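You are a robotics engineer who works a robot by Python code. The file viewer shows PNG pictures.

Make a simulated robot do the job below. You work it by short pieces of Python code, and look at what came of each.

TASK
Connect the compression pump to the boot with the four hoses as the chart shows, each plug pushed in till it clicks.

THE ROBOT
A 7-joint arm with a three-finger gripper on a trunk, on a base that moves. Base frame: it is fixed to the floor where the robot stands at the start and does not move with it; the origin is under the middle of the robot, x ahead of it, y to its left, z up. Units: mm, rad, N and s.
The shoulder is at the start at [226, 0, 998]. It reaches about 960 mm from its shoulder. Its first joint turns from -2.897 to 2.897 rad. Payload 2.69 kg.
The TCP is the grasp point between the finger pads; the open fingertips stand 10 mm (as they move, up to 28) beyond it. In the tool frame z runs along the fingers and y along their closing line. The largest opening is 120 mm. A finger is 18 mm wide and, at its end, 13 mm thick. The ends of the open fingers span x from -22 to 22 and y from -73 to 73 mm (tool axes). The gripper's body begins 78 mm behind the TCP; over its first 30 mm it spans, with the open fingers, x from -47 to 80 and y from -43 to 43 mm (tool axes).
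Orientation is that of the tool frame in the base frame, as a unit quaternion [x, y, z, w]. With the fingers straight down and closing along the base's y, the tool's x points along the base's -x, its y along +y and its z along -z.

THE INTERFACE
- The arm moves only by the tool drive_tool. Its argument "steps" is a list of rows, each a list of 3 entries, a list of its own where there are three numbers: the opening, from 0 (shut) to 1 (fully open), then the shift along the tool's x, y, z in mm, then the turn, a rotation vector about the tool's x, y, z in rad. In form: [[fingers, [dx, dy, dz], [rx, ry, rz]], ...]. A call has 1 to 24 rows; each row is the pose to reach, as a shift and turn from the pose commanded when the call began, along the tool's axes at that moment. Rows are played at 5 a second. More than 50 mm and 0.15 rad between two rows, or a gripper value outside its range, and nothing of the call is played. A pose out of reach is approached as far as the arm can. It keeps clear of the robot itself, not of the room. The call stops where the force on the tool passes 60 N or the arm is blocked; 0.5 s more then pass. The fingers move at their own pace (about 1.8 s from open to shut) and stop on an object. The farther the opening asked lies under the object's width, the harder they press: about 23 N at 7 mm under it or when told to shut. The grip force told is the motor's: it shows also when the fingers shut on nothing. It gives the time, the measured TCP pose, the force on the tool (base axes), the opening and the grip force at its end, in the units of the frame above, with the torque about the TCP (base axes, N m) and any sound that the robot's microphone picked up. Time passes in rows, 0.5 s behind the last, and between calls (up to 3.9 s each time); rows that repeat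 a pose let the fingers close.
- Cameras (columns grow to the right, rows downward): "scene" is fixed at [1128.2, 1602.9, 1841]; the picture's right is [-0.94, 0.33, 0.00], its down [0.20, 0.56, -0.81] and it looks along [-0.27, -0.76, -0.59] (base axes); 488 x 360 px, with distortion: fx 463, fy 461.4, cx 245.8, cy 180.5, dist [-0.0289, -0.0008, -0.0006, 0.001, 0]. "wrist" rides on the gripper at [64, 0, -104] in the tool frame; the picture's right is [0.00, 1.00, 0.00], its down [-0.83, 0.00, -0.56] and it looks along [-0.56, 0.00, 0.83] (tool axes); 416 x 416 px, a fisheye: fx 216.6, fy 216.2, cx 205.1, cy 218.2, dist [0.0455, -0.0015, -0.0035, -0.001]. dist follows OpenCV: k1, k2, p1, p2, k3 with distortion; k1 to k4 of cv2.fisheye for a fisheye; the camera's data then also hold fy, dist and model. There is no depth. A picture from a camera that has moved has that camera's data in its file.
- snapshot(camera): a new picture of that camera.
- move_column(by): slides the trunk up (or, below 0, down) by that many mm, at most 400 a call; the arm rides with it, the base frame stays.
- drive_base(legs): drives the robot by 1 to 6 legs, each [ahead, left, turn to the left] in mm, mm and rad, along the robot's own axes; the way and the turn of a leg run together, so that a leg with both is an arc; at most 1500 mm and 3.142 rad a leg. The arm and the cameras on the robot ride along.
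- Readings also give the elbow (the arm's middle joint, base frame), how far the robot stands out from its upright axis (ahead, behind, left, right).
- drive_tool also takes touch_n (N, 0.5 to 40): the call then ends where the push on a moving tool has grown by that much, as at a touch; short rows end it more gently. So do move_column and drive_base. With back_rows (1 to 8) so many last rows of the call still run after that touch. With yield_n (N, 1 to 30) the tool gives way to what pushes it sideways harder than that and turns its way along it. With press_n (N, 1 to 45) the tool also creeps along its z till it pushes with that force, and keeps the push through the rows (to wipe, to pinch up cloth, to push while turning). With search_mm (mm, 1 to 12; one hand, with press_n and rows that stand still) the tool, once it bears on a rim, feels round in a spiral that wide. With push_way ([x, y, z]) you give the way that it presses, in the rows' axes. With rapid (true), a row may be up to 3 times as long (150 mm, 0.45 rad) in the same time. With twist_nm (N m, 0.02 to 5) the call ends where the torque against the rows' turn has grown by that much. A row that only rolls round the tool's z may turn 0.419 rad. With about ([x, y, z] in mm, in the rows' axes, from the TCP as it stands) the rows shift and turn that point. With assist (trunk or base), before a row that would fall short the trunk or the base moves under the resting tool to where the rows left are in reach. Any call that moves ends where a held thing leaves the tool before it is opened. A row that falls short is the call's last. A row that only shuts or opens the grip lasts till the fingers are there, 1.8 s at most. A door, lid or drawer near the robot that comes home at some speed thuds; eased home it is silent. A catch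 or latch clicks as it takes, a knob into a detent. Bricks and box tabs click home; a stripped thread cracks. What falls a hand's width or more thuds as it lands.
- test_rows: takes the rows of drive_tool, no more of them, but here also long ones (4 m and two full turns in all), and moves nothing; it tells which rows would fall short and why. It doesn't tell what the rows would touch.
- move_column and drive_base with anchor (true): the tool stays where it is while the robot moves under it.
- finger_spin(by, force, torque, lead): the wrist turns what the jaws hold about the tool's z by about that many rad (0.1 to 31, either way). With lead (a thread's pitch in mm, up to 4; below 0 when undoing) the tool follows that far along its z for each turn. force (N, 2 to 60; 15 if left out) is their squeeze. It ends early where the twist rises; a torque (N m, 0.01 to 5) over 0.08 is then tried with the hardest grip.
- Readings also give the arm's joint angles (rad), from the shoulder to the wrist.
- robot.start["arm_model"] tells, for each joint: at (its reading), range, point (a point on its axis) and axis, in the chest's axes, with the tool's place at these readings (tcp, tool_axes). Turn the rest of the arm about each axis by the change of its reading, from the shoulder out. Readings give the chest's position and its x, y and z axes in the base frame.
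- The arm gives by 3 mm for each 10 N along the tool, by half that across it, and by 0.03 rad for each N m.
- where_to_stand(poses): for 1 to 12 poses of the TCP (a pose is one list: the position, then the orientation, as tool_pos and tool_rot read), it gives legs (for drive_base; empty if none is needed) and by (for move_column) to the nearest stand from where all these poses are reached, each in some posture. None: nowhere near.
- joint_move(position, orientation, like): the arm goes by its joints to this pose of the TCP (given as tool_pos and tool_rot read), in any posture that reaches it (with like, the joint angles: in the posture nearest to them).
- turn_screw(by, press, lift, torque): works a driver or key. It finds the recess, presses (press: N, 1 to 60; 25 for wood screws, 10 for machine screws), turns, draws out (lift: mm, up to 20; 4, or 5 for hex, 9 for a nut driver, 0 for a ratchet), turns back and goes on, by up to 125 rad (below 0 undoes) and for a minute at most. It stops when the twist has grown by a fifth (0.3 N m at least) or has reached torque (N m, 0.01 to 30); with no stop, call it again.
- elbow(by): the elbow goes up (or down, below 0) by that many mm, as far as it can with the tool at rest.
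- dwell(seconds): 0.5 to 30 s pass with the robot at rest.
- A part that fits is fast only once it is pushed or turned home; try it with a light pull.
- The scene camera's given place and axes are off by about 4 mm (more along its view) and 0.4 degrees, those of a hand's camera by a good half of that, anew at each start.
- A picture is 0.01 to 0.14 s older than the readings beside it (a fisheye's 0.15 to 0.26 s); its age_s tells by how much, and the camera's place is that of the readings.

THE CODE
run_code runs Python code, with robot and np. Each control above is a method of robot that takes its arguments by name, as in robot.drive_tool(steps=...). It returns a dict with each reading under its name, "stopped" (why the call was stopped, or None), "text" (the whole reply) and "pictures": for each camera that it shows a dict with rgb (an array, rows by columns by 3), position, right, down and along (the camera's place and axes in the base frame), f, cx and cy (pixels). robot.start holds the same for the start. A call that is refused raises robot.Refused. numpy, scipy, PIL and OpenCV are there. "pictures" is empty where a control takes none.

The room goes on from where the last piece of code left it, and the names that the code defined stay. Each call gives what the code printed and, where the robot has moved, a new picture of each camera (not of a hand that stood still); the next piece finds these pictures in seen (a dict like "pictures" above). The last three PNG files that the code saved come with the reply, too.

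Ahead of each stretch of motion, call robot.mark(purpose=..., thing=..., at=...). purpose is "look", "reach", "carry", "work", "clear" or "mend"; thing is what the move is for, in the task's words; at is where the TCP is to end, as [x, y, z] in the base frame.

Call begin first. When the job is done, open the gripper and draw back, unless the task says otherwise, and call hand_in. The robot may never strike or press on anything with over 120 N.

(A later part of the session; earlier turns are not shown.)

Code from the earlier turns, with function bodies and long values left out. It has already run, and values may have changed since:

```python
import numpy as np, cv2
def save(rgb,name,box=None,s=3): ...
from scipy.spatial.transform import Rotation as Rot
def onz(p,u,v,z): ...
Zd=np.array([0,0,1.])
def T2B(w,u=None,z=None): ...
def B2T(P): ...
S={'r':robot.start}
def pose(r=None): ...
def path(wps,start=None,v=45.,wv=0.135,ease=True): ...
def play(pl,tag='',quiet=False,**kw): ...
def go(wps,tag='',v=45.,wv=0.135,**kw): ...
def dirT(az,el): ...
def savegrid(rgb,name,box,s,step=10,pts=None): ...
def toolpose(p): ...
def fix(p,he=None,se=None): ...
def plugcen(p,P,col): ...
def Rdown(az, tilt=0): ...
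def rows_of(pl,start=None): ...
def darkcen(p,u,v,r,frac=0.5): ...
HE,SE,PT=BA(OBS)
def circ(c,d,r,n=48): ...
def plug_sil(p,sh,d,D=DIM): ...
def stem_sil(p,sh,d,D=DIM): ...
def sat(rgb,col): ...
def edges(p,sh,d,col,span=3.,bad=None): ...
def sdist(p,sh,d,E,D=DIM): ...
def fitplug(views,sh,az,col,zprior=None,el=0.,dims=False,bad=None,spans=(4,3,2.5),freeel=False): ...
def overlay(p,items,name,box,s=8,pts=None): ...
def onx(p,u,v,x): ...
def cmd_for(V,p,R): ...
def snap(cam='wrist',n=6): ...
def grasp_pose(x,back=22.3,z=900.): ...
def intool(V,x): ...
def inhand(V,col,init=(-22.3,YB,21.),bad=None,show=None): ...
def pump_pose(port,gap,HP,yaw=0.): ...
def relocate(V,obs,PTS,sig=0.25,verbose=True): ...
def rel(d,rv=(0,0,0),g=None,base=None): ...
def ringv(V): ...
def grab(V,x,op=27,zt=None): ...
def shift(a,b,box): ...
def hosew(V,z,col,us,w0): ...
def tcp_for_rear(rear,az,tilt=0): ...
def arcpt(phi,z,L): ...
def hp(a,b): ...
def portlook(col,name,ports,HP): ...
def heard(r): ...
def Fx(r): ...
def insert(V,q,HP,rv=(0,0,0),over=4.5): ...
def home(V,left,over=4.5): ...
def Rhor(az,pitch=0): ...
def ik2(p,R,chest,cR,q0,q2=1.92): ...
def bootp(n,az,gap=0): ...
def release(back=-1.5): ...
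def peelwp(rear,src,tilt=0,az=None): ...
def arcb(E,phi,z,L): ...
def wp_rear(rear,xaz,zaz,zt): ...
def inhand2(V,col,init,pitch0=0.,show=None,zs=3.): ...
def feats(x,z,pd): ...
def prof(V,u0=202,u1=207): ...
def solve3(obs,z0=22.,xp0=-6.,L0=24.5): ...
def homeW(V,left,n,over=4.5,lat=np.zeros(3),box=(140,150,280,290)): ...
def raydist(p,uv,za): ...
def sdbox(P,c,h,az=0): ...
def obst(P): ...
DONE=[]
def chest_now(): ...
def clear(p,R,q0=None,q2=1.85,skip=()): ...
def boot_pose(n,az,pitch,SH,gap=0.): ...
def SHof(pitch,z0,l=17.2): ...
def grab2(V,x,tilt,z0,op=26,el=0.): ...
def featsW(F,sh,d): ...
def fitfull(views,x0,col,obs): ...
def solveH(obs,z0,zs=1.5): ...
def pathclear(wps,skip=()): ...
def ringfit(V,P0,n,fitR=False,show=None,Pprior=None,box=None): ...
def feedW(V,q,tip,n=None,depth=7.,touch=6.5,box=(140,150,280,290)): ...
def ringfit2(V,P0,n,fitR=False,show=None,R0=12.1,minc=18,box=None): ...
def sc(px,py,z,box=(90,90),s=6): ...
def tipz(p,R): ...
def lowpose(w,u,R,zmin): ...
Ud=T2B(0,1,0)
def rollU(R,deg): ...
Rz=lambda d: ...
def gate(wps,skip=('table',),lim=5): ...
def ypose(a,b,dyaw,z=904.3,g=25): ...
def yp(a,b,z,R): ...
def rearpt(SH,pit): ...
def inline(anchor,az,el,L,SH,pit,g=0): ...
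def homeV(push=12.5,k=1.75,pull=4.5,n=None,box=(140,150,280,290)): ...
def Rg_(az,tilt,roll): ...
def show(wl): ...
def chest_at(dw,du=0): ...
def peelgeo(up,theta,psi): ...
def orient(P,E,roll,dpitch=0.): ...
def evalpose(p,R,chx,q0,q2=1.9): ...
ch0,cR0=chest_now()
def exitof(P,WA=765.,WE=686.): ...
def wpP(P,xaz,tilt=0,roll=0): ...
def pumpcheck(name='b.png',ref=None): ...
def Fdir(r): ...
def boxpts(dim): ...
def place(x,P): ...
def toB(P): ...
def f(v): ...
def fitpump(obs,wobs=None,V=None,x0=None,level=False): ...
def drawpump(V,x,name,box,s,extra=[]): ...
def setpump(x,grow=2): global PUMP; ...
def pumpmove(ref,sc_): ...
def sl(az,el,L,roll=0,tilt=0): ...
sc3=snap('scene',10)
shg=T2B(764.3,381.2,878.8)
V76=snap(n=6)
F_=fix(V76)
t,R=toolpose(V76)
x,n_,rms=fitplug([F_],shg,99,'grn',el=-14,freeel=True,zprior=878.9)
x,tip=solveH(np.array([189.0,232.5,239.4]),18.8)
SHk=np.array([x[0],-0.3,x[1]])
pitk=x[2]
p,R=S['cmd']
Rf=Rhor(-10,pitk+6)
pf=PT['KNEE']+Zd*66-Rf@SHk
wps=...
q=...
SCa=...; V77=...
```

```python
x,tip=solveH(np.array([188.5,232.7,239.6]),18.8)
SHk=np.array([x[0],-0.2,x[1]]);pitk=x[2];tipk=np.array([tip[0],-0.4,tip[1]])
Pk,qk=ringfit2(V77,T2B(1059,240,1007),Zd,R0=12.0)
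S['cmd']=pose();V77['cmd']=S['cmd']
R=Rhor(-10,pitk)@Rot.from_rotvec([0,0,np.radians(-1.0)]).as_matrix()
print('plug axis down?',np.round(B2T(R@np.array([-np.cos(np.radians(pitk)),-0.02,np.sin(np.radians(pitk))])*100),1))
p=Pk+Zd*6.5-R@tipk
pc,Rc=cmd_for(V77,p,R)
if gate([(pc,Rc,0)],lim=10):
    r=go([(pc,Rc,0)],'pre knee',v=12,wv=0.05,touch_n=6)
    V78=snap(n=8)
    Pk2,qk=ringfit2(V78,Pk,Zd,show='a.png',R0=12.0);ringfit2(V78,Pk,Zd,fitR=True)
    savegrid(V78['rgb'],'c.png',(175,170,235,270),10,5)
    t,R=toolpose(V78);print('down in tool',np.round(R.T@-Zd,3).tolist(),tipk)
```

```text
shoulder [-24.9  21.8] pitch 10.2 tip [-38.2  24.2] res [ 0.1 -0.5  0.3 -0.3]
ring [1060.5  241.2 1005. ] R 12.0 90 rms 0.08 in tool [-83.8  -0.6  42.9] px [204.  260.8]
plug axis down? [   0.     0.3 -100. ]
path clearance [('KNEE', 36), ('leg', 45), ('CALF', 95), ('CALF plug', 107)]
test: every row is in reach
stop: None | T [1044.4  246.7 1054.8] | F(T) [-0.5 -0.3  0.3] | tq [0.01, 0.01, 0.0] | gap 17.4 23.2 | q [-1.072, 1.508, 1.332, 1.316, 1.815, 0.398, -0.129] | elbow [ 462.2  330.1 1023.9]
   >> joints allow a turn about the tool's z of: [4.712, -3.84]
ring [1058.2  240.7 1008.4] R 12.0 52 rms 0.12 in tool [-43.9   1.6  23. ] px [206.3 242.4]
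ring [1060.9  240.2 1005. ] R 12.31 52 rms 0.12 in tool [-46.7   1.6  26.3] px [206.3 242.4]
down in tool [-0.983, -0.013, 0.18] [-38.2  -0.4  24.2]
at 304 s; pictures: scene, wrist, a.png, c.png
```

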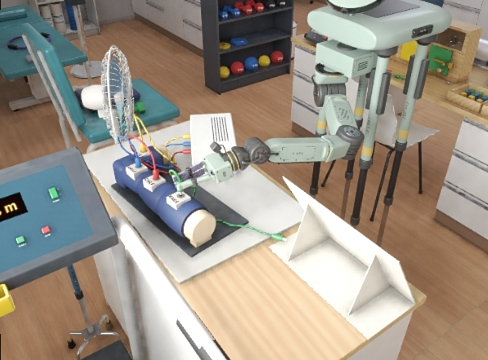

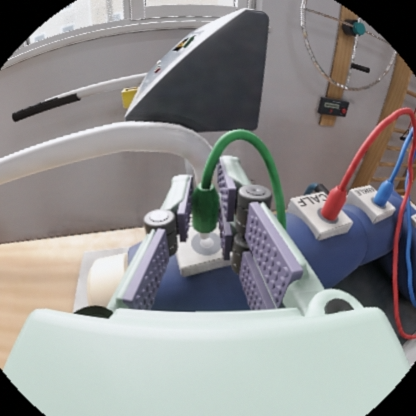

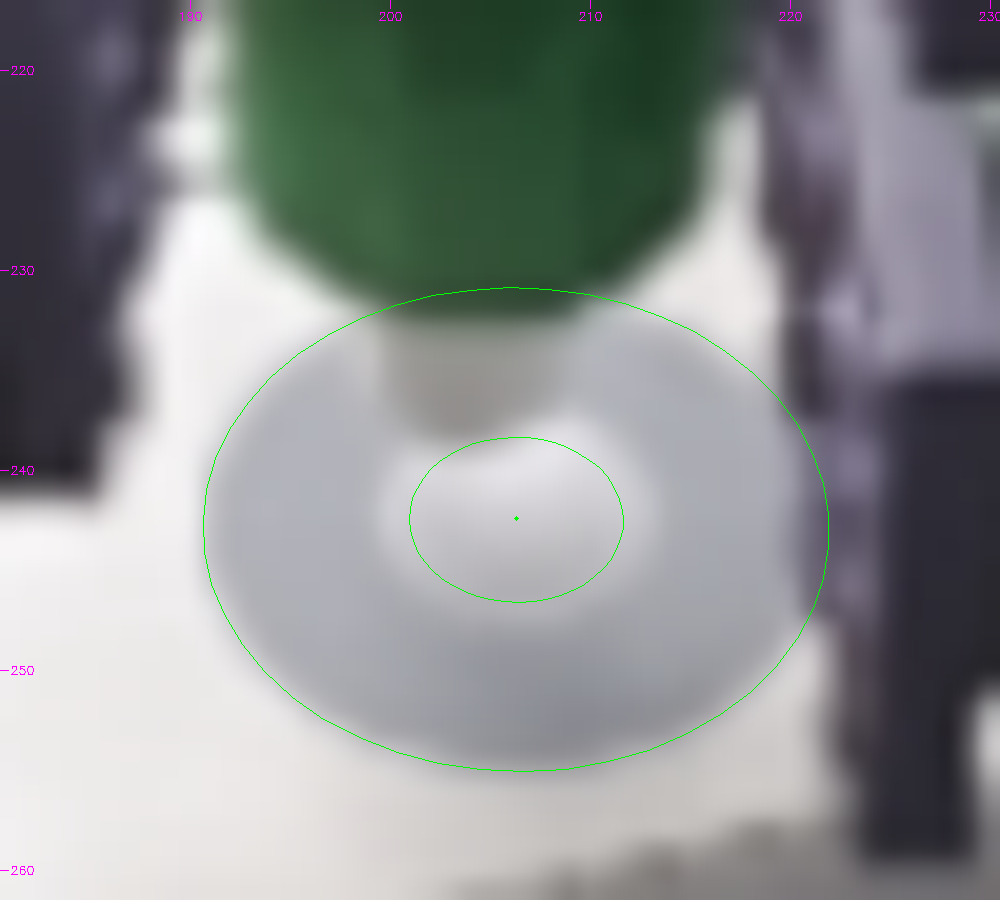

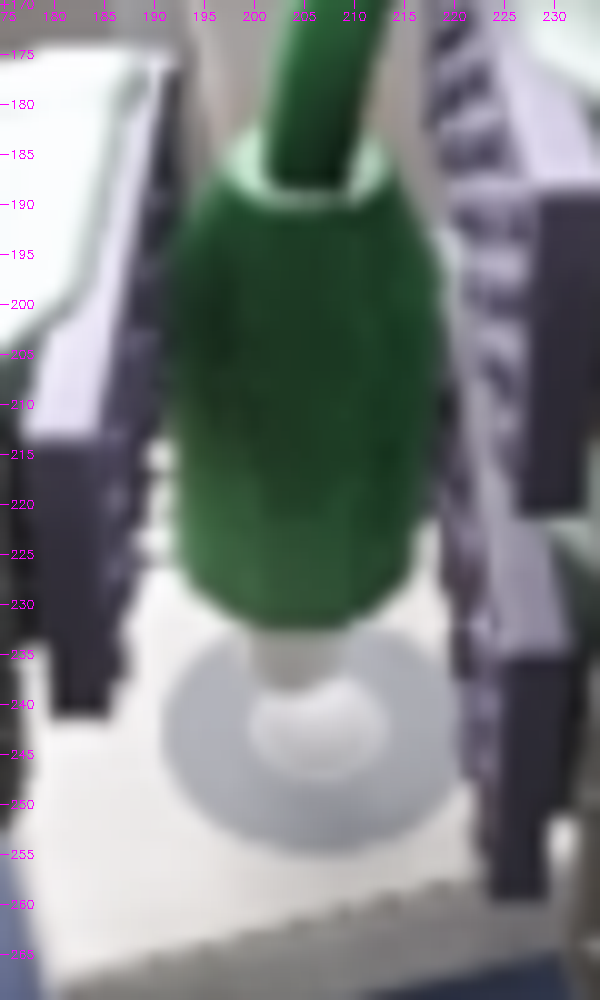

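```python
robot.mark(purpose='work',thing='push green plug into KNEE port',at=[float(v) for v in S['cmd'][0]-Zd*20])
p,Rc=S['cmd'];fw=Rc[:,2].copy();fw[2]=0;fw/=np.linalg.norm(fw);rt=Rc[:,1].copy();rt[2]=0
lat=-fw*1.7+rt*1.8
r=play([(p+lat*0.8-Zd*1.8,Rc,0),(p+lat-Zd*4.0,Rc,0)],'feed',touch_n=6)
V79=snap(n=8)
Pk3,qk=ringfit2(V79,Pk2,Zd,show='a.png',R0=12.0);ringfit2(V79,Pk2,Zd,fitR=True)
savegrid(V79['rgb'],'c.png',(180,210,230,260),20,5)
```

```text
stop: None | T [1042.7  245.  1051.5] | F(T) [-0.1 -0.1 -0.1] | tq [0.03, 0.03, 0.02] | gap 17.4 23.1 | q [-1.077, 1.501, 1.335, 1.332, 1.841, 0.396, -0.152] | elbow [ 460.   330.4 1024.9]
   >> joints allow a turn about the tool's z of: [4.712, -3.84]
ring [1056.8  241.1 1010.4] R 12.0 33 rms 0.15 in tool [-37.4  -0.4  21.8] px [203.6 236.7]
ring [1058.5  240.9 1008.4] R 12.18 33 rms 0.15 in tool [-39.   -0.4  23.9] px [203.6 236.7]
at 305 s; pictures: scene, wrist, a.png, c.png
```

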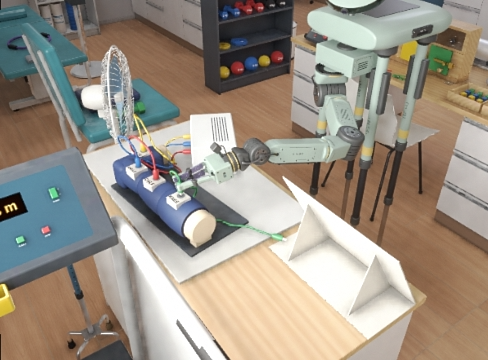

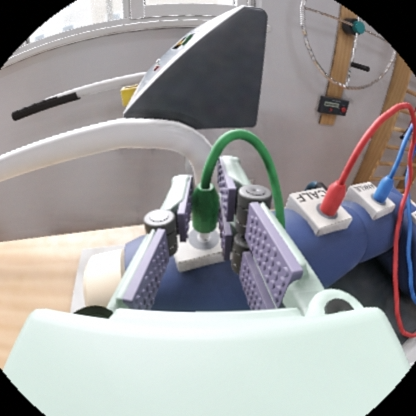

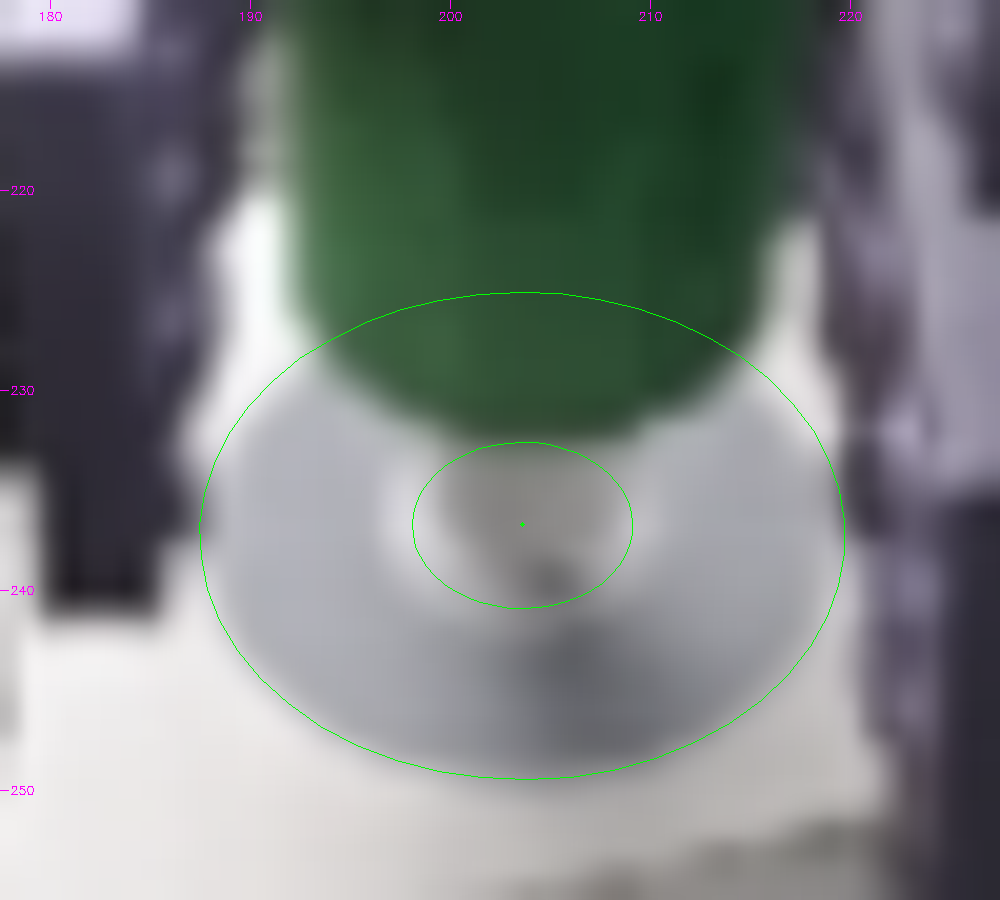

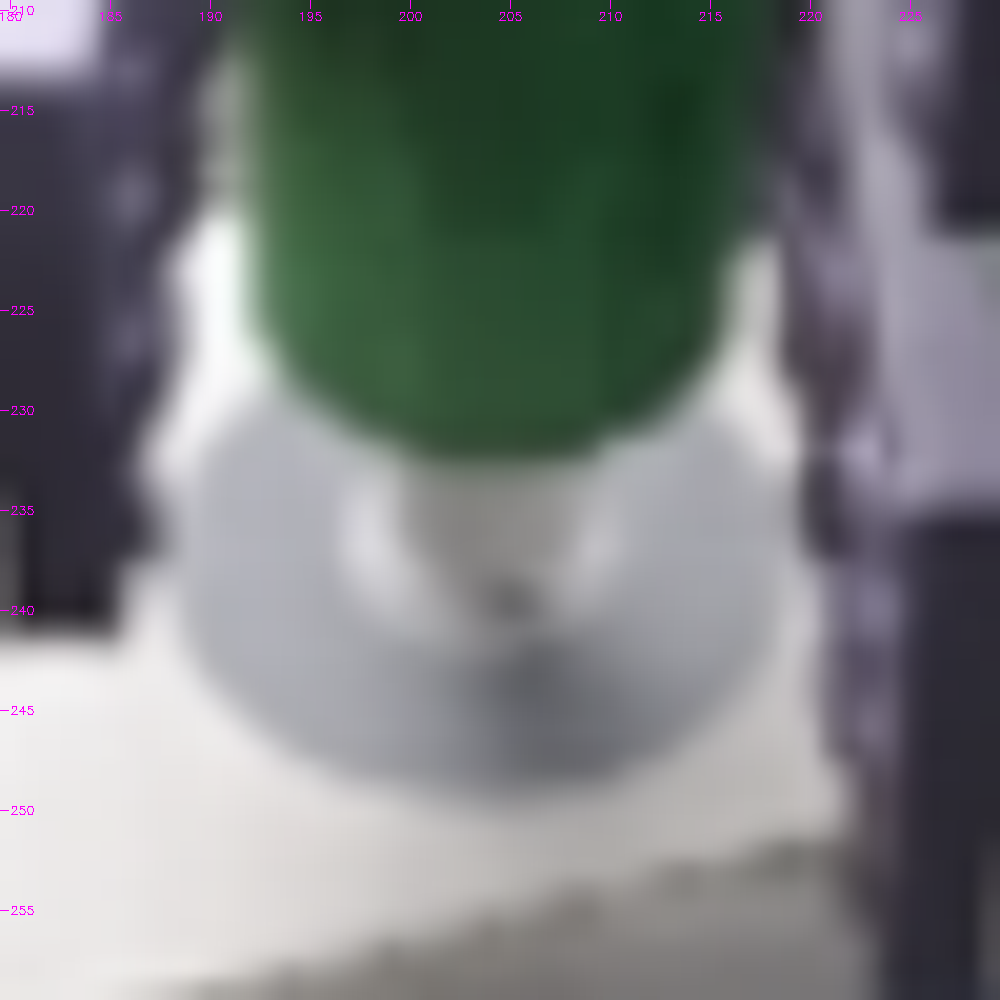

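```python
p,Rc=S['cmd'];z0_=pose()[0];lat=-rt*0.2
r=play([(p+lat-Zd*x,Rc,0) for x in (1.5,3.2,5,7,9,10.8)],'feed',touch_n=11)
V80=snap(n=4);save(V80['rgb'],'b.png',(140,150,280,290),8);print(B2T(pose()[0]-z0_))
```

```text
stop: None | T [1042.2  244.2 1042.8] | F(T) [ 2.1 -0.1  5.5] | tq [0.02, -0.09, 0.01] | gap 17.4 23.4 | q [-1.077, 1.485, 1.339, 1.332, 1.852, 0.38, -0.148] | elbow [ 463.   330.4 1015. ]
   >> joints allow a turn about the tool's z of: [4.538, -3.84]
[-0.6 -0.9 -8.7]
at 307 s; pictures: scene, wrist, b.png
```

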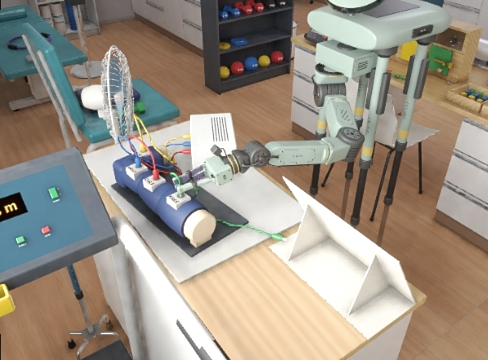

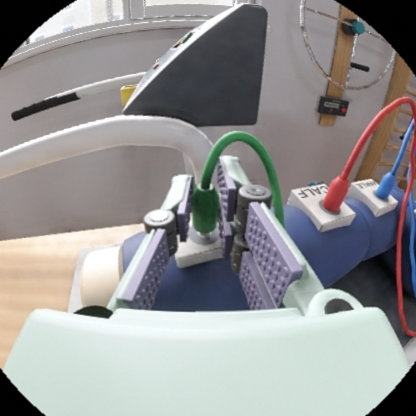

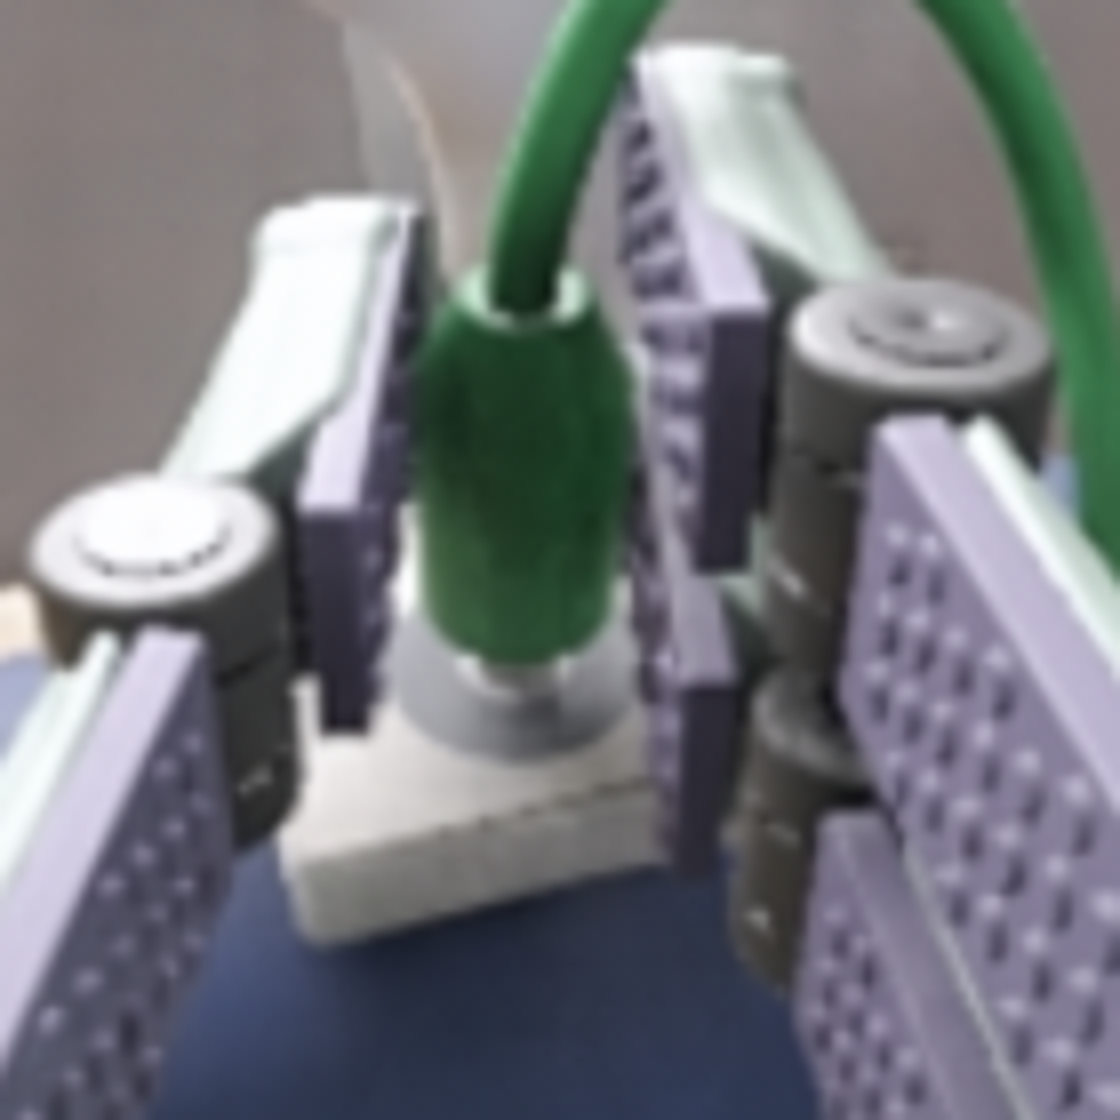

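```python
print(homeV(push=13.5,pull=4))
SCa=snap('scene',8);save(SCa['rgb'],'a.png',(170,160,330,280),8)
```

```text
stop: None | T [1042.   243.8 1035.3] | F(T) [ 4.1  1.  13. ] | tq [-0.02, -0.29, 0.03] | gap 17.4 23.1 | q [-1.08, 1.464, 1.344, 1.339, 1.881, 0.361, -0.157] | elbow [ 462.8  329.5 1007.8]
   >> joints allow a turn about the tool's z of: [4.538, -3.316]
   >> heard: snap
moved [-0.1 -0.4 -7.5] Fn 13.0
stop: None | T [1044.2  244.  1036.7] | F(T) [ 0.3 -0.3 -1.4] | tq [-0.01, -0.02, 0.0] | gap 17.4 22.9 | q [-1.077, 1.478, 1.342, 1.332, 1.857, 0.384, -0.147] | elbow [ 463.3  332.2 1014.8]
   >> mean force: [0.42, -0.23, -0.83]
   >> joints allow a turn about the tool's z of: [4.538, -3.84]
pulled [ 2.  -0.2 -6.1]
True
at 310 s; pictures: scene, wrist, b.png, c.png, a.png
```

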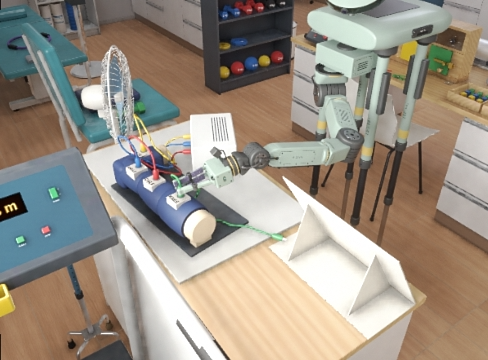

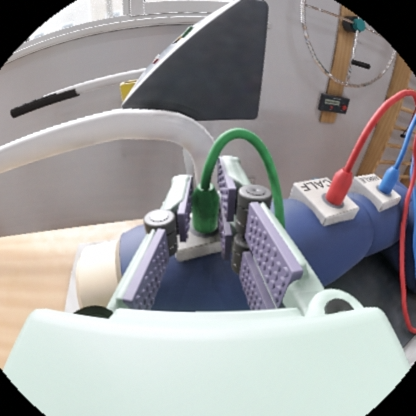

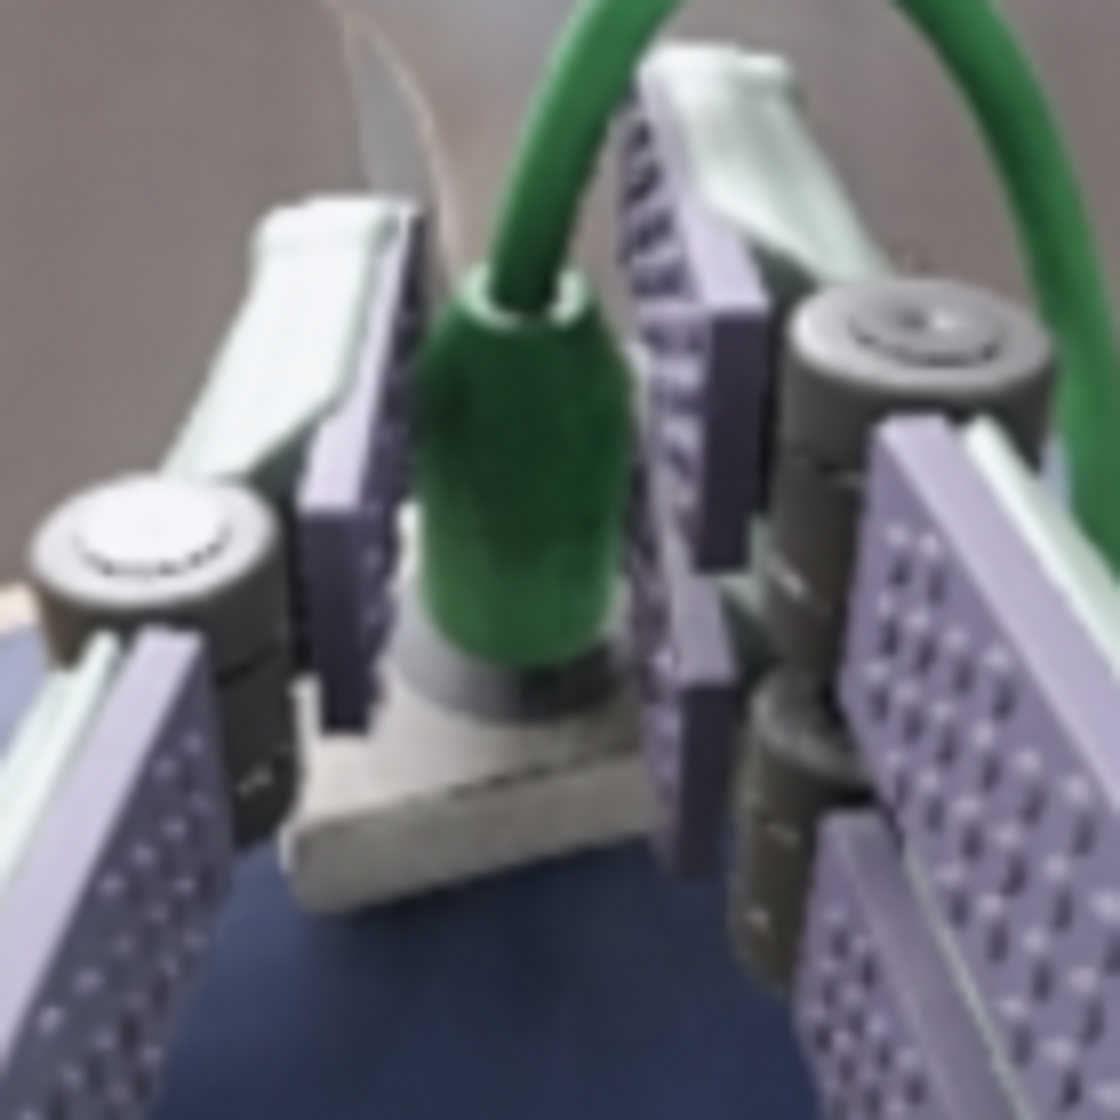

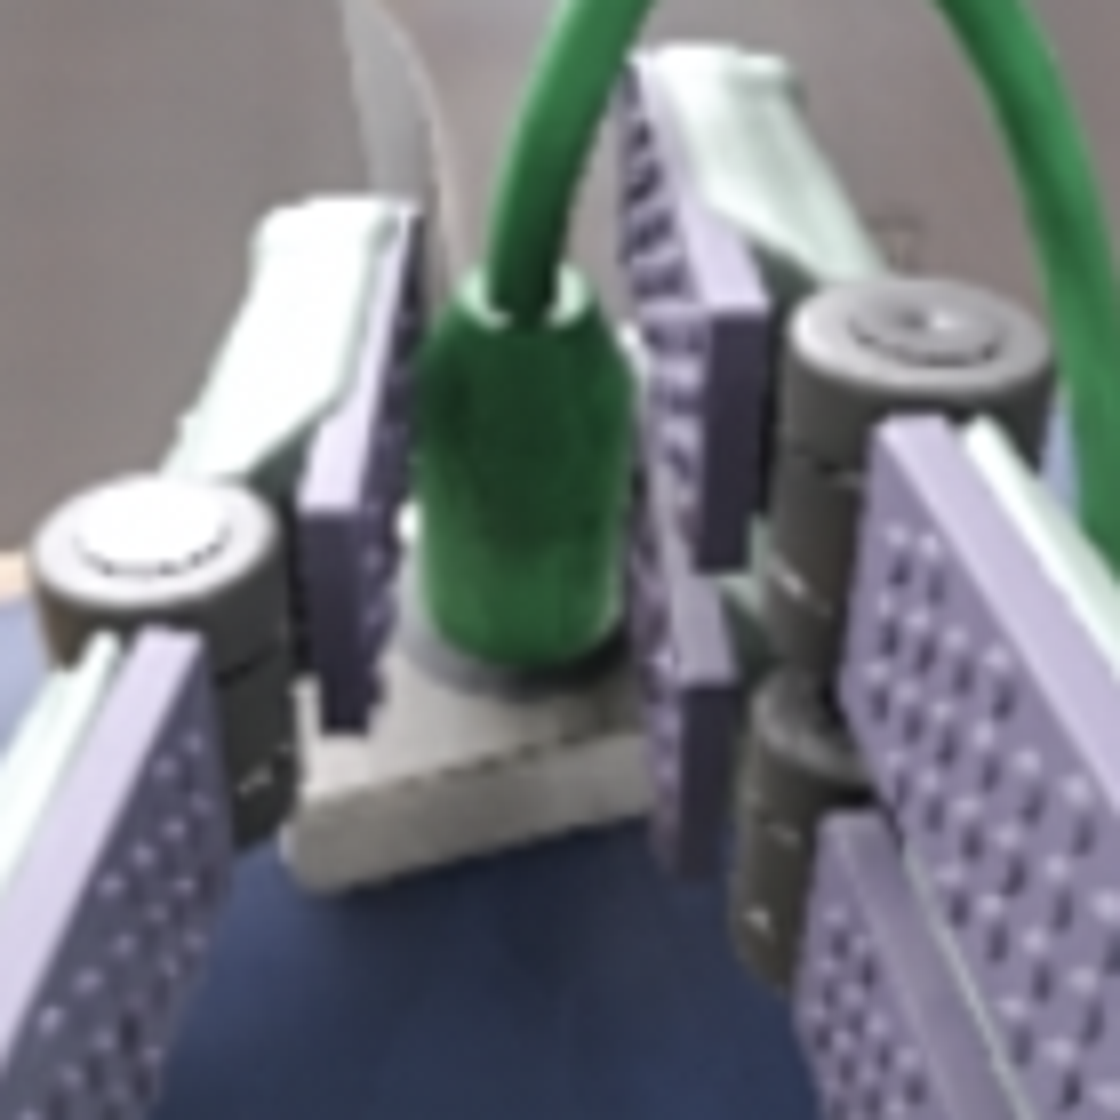

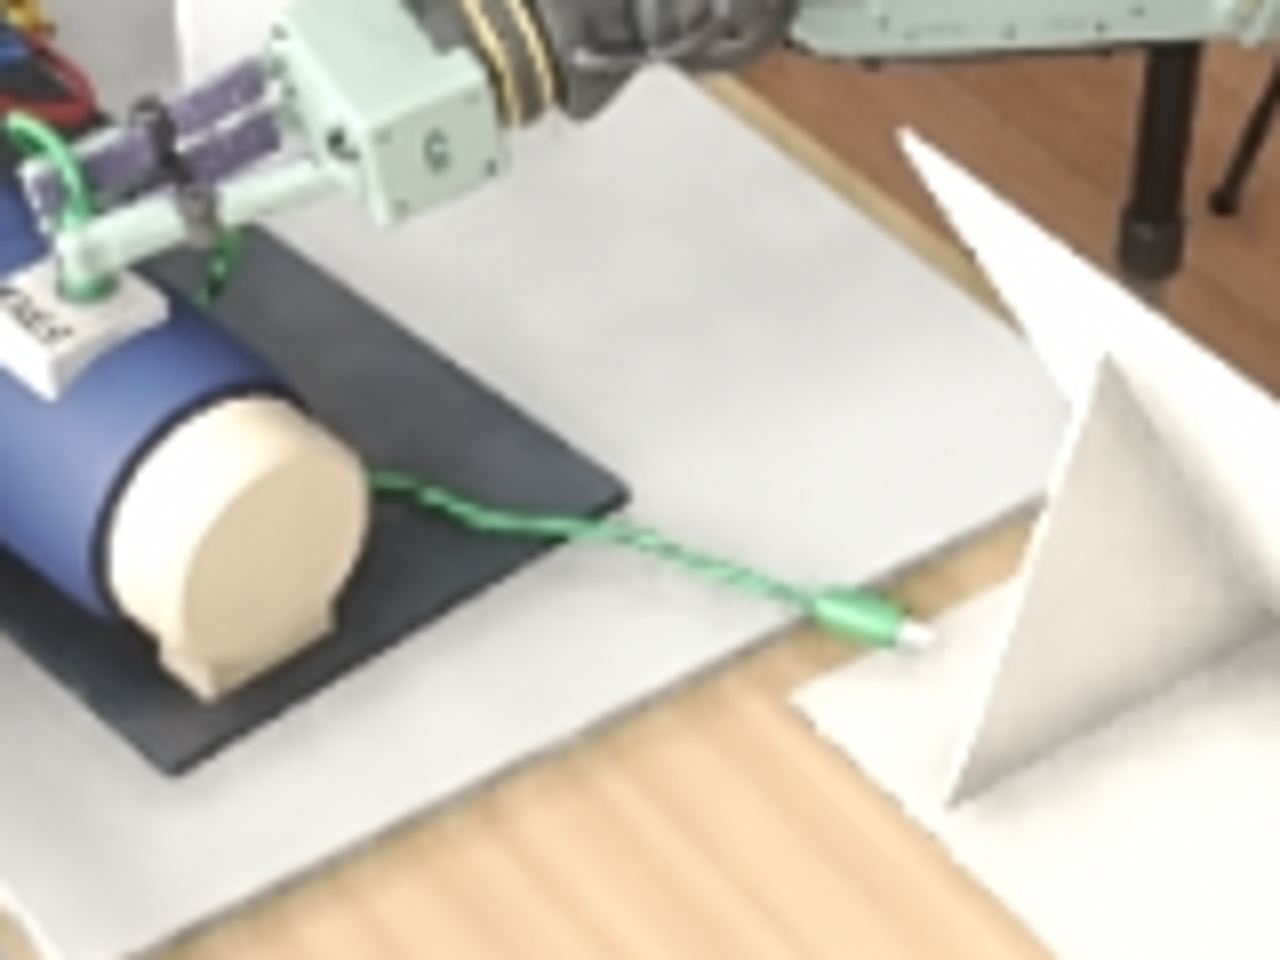

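```python
p,R=S['cmd']
r=play([(p+Zd*1.5,R,0)]+[(p+Zd*2.6,R,0)]*3,'pull')
V81=snap(n=4);save(V81['rgb'],'c.png',(140,150,280,290),6)
obs=dict(tFL=(189.7,114.3),tBL=(230.2,112.4),tBR=(235.8,144.5),bFR=(192.6,175.5),bBR=(235.9,173.5),v1=(211,117),v2=(213.2,141),v3=(224.3,116.3),v4=(227.8,140.6))
X2=fitpump(obs,level=True,x0=np.array([763,-55,870,-30,0,0.]));X2b=fitpump(obs,x0=X2)
drawpump(sc3,X2,'b.png',(165,100,255,190),12)
Fs=fix(SCa)
x,n_,rms=fitplug([Fs],T2B(843,457,870),128,'grn',zprior=870,spans=(8,5,4,3));print(np.round(x,1),n_,rms)
for a,b,z in ((900,632,870),(818,603,874),(700,562,876),(620,528,877),(500,520,878),(400,484,878),(790,697,860),(628,492,874)): print((a,b),B2T(onz(Fs,170+a/8-.5,160+b/8-.5,z)).round(1))
```

```text
stop: None | T [1044.3  244.1 1036.8] | F(T) [ 1.9 -0.7 -7.1] | tq [0.01, 0.01, 0.0] | gap 17.4 22.9 | q [-1.079, 1.48, 1.342, 1.335, 1.857, 0.387, -0.15] | elbow [ 464.1  330.6 1015.5]
   >> mean force: [1.46, 0.67, -7.09]
   >> joints allow a turn about the tool's z of: [4.538, -3.84]
pump [762.4, -62.7, 870.0, -28.5, -0.0, -0.0] res 2.9
   bFL [ 773.3 -209.3  870. ]
   bFR [891.2   8.2 870. ]
   bBR [751.6  83.9 870. ]
   bBL [ 633.7 -133.6  870. ]
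   centre [762.4 -62.7 929.7]
pump [762.1, -67.1, 868.0, -28.0, -1.0, -0.6] res 2.6
   bFL [ 774.  -213.6  869.8]
   bFR [890.3   4.8 869.5]
   bBR [750.1  79.4 866.3]
   bBL [ 633.8 -139.   866.6]
   centre [761.  -66.4 927.8]
[862.2 481.2 870.  143.8   0.    9.   25.    9.5] [25] 0.7803822833202767
(900, 632) [834.1 453.6 870. ]
(818, 603) [852.4 426.1 874. ]
(700, 562) [876.9 382.8 876. ]
(620, 528) [891.4 349.6 877. ]
(500, 520) [927.8 319.6 878. ]
(400, 484) [948.2 278.7 878. ]
(790, 697) [883.4 449.6 860. ]
(628, 492) [874.3 331.1 874. ]
at 310 s; pictures: scene, wrist, c.png, b.png
```

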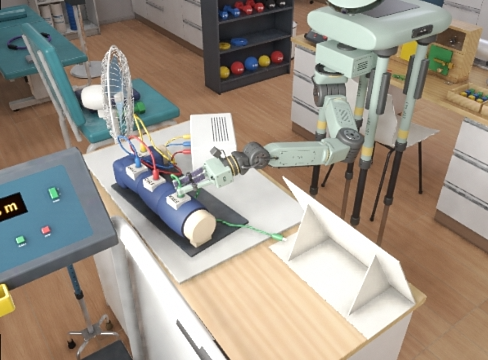

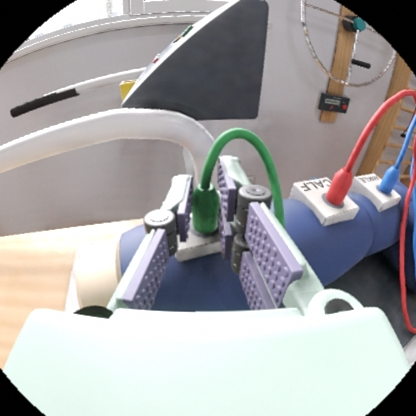

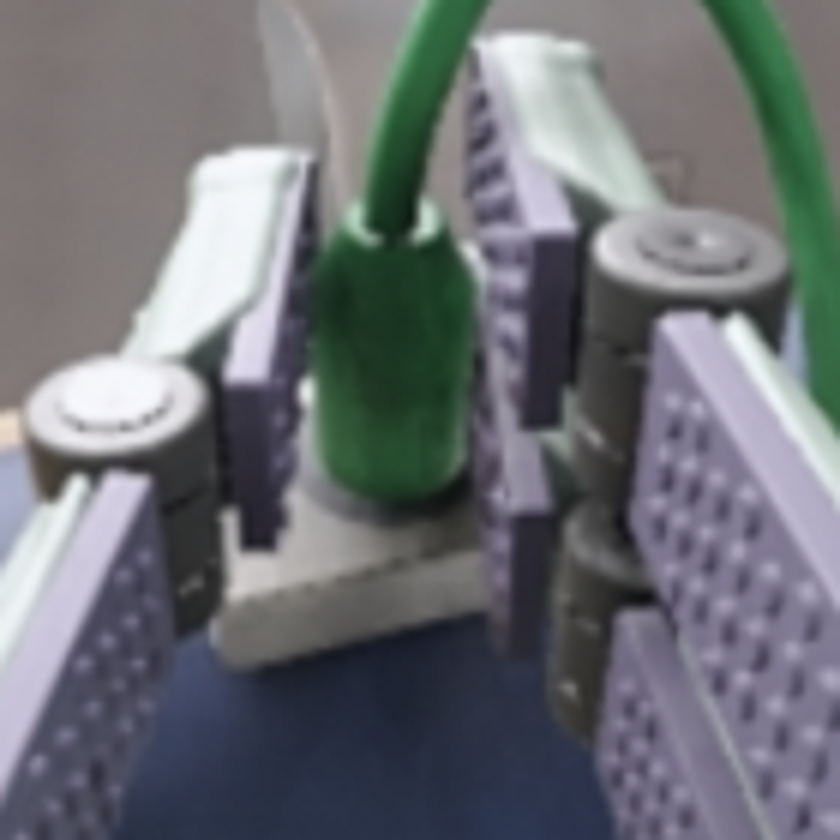

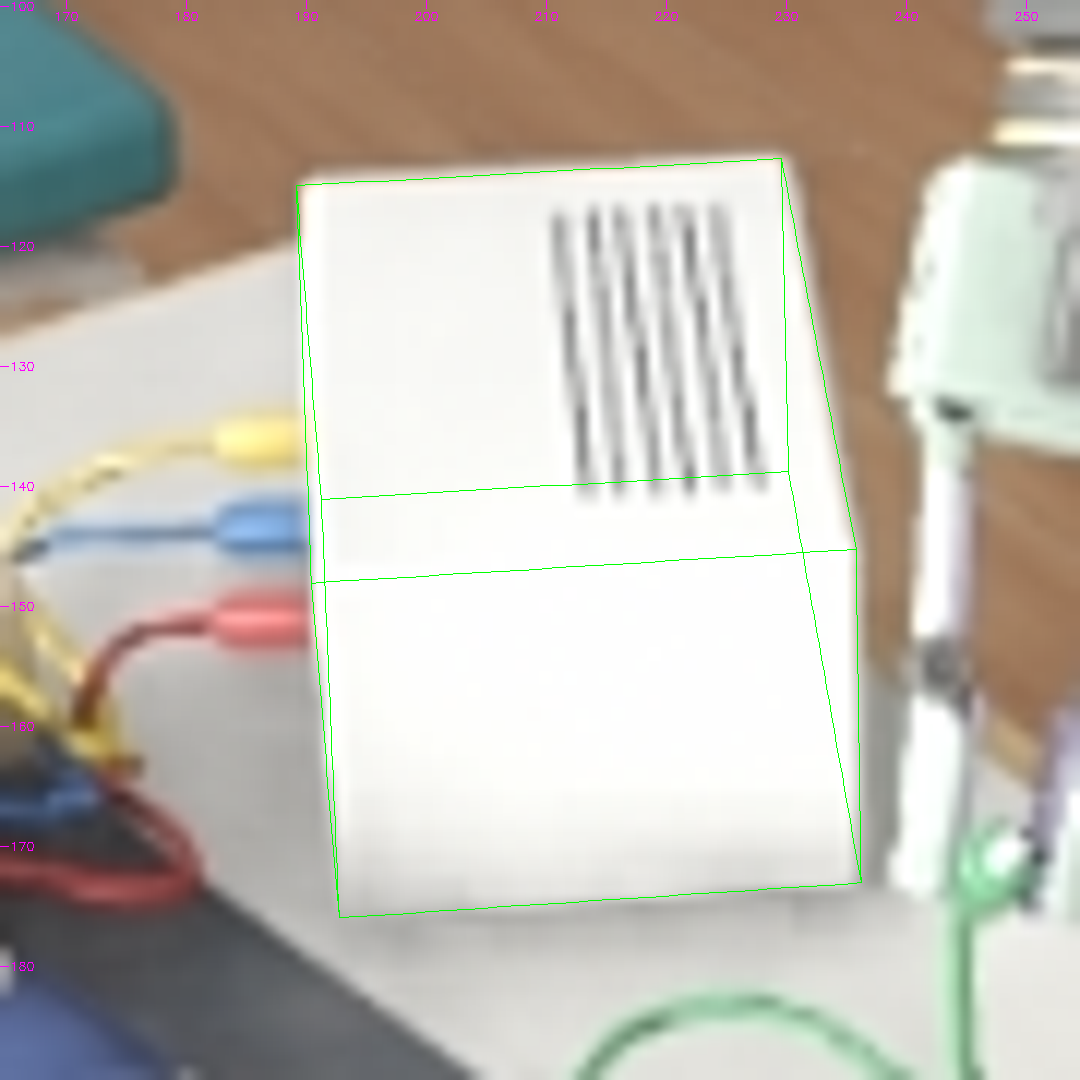

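```python
DONE.append('KNEE')
from scipy.optimize import minimize,minimize_scalar
def rot2(a): a=np.radians(a);return np.array([[np.cos(a),-np.sin(a)],[np.sin(a),np.cos(a)]])
def supports(s,mode):
    if mode=='corner': P=np.array([[79,-124],[79,124],[-79,124],[-79,-124.]])@rot2(s[2]).T+s[:2]
    else:
        g=np.array([[a,b] for a in np.linspace(-70,70,6) for b in np.linspace(-112,112,8)]);P=g@rot2(s[2]).T+s[:2];P=P[P[:,0]>686]
    if mode=='corner':
        Q=[]
        for i in range(4):
            a,b=P[i],P[(i+1)%4]
            if a[0]>=686: Q.append(a)
            if (a[0]-686)*(b[0]-686)<0: Q.append(a+(b-a)*(686-a[0])/(b[0]-a[0]))
        P=np.array(Q)
    A=np.c_[np.ones(len(P)),P-s[:2]];N=np.clip(A@np.linalg.solve(A.T@A,[1,0,0]),0,None);return P,N/N.sum()
def pushsim(s,c,dirs,mode,stick=True):
    s=np.array(s,float);c=np.array(c,float)
    for d in dirs:
        P,N=supports(s,mode);cw=rot2(s[2])@c+s[:2];nrm=rot2(s[2])@np.array([-np.sign(c[0]),0]);tn=np.array([-nrm[1],nrm[0]])
        def cost(z):
            v=d if stick else nrm*(d@nrm)+tn*z[1]
            r=P-cw;return N@np.linalg.norm(v+z[0]/100*np.c_[-r[:,1],r[:,0]],axis=1)
        z=minimize(cost,[0.3,0.],method='Nelder-Mead').x;v=d if stick else nrm*(d@nrm)+tn*z[1]
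        r=s[:2]-cw;s[:2]+=v+z[0]/100*np.array([-r[1],r[0]]);s[2]+=np.degrees(z[0]/100)
        if not stick: c=rot2(-s[2])@(cw+d-s[:2]);c[0]=np.sign(c[0])*79
    return s,c,rot2(s[2])@c+s[:2]
def seg(az,L): return [np.array([np.cos(np.radians(az)),np.sin(np.radians(az))])*2]*int(L/2)
s0=[762,-61,-28.5]
for mode in ('corner','uniform'):
  for stick in (True,False):
    for az1,L1 in ((-42,78),(-30,78)):
        s1,c1,_=pushsim(s0,(-79,-98),seg(az1,L1),mode,stick)
        out=[]
        for L2 in (30,50,70):
            s2,c2,_=pushsim(s1,(79,104),seg(150,L2),mode,stick);out.append(s2.round(0).tolist())
        print(mode,stick,az1,'after 1',s1.round(1),c1.round(),'after 2',out)
```

```text
corner True -42 after 1 [801.9 -82.5 -12.2] [-79. -98.] after 2 [[785.0, -78.0, -6.0], [775.0, -74.0, -2.0], [765.0, -69.0, 2.0]]
corner True -30 after 1 [811.  -68.8 -11.9] [-79. -98.] after 2 [[795.0, -64.0, -6.0], [784.0, -60.0, -2.0], [774.0, -55.0, 2.0]]
corner False -42 after 1 [803.6 -78.4 -12.7] [ -79. -103.] after 2 [[787.0, -75.0, -7.0], [776.0, -74.0, -3.0], [765.0, -74.0, 1.0]]
corner False -30 after 1 [808.3 -79.4 -11.7] [-79. -87.] after 2 [[791.0, -77.0, -6.0], [781.0, -76.0, -2.0], [770.0, -76.0, 2.0]]
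uniform True -42 after 1 [791.9 -71.4  -5.4] [-79. -98.] after 2 [[781.0, -69.0, 3.0], [775.0, -66.0, 9.0], [770.0, -61.0, 15.0]]
uniform True -30 after 1 [802.8 -59.5  -6.3] [-79. -98.] after 2 [[792.0, -57.0, 2.0], [786.0, -54.0, 8.0], [781.0, -50.0, 14.0]]
uniform False -42 after 1 [792.6 -69.6  -5.8] [ -79. -101.] after 2 [[781.0, -69.0, 2.0], [775.0, -70.0, 8.0], [769.0, -71.0, 12.0]]
uniform False -30 after 1 [797.4 -70.2  -3.6] [-79. -83.] after 2 [[786.0, -70.0, 4.0], [780.0, -71.0, 9.0], [774.0, -72.0, 14.0]]
at 310 s; pictures: none, as the robot has not moved
```

```python
setpump(X2)
p0,R0=S['cmd'];fw=R0[:,2].copy();fw[2]=0;fw/=np.linalg.norm(fw)
g=32/120;pr=p0-Zd*2.8
Rp=Rdown(-22,-18);TC=np.array([22,6,30.])
c1=np.array([646,-109.5,925.]);d1=dirT(-34,0)
def tipwp(P,R=Rp,tc_=TC,g=0): return (T2B(np.array(P,float))-R@tc_,R,g)
w1=(pr-fw*42+Zd*8,R0,g)
w2=(T2B(900,200,1085),Rdown(-14,-55),g*0.8)
w3=(T2B(720,10,1075),Rdown(-20,-28),g*0.3)
w4=tipwp(c1-d1*32+[0,0,100])
w5=tipwp(c1-d1*18)
wps=[w1,w2,w3,w4,w5]
q=np.array(S['r']['joint angles'])
for w in wps+[tipwp(c1+d1*64)]:
    q,e,m,c,arm=evalpose(w[0],w[1],ch0,q,1.5 if w is w1 else 1.8);print(B2T(w[0]),np.round(q,2).tolist(),round(e,1),round(m,2),c,arm)
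if gate(wps,skip=('KNEE plug',),lim=12):
    robot.mark(purpose='clear',thing='green plug in KNEE port',at=[float(v) for v in w1[0]])
    r=play([(pr,R0,g),(pr,R0,g)],'release',quiet=True)
    pl=path(wps,v=42)
    r=play(pl[:3],'back',quiet=True)
    robot.mark(purpose='mend',thing='pump turned by the hose: push its rear corner back onto the board',at=[float(v) for v in tipwp(c1+d1*64)[0]])
    r=play(pl[3:],'behind pump')
    V82=snap(n=5);save(V82['rgb'],'a.png',None,2.5);drawpump(V82,X2,'c.png',(0,0,416,300),3)
    sc4=snap('scene',8);save(sc4['rgb'],'b.png',(110,70,330,280),6)
```

```text
[1000.8  251.4 1042.6] [-1.2, 1.5, 1.38, 1.49, 1.92, 0.38, -0.28] 0.0 0.66 ('leg', 54) 115
[ 900.  200. 1085.] [-1.32, 1.8, 1.31, 1.68, 1.5, 0.85, -0.23] 0.0 0.36 ('pump', 143) 214
[ 720.   10. 1075.] [-1.12, 1.8, 1.01, 2.06, 1.4, 1.56, -0.69] 0.0 0.36 ('pump', 92) 251
[ 593.7  -74.7 1046.7] [-0.92, 1.8, 0.91, 2.29, 1.23, 1.74, -1.1] 0.0 0.27 ('pump', 92) 252
[605.3 -82.6 946.7] [-0.98, 1.8, 1.2, 2.43, 1.42, 1.49, -1.12] 0.0 0.14 ('pump', 27) 161
[ 673.3 -128.4  946.7] [-0.78, 1.8, 1.3, 2.19, 1.5, 1.5, -1.07] 0.0 0.36 ('pump', -25) 129
path clearance [('pump', 27), ('leg', 37), ('KNEE', 37), ('CALF', 100)]
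test: every row is in reach
stop: None | T [606.5 -83.2 946.7] | F(T) [0.2 0.5 0.3] | tq [0.01, -0.01, -0.01] | gap 0.1 19.1 | q [-1.012, 1.887, 1.213, 2.429, 1.379, 1.41, -1.114] | elbow [ 470.4  300.7 1159.6]
   >> joints allow a turn about the tool's z of: [4.014, -1.92]
at 316 s; pictures: scene, wrist, a.png, c.png, b.png
```

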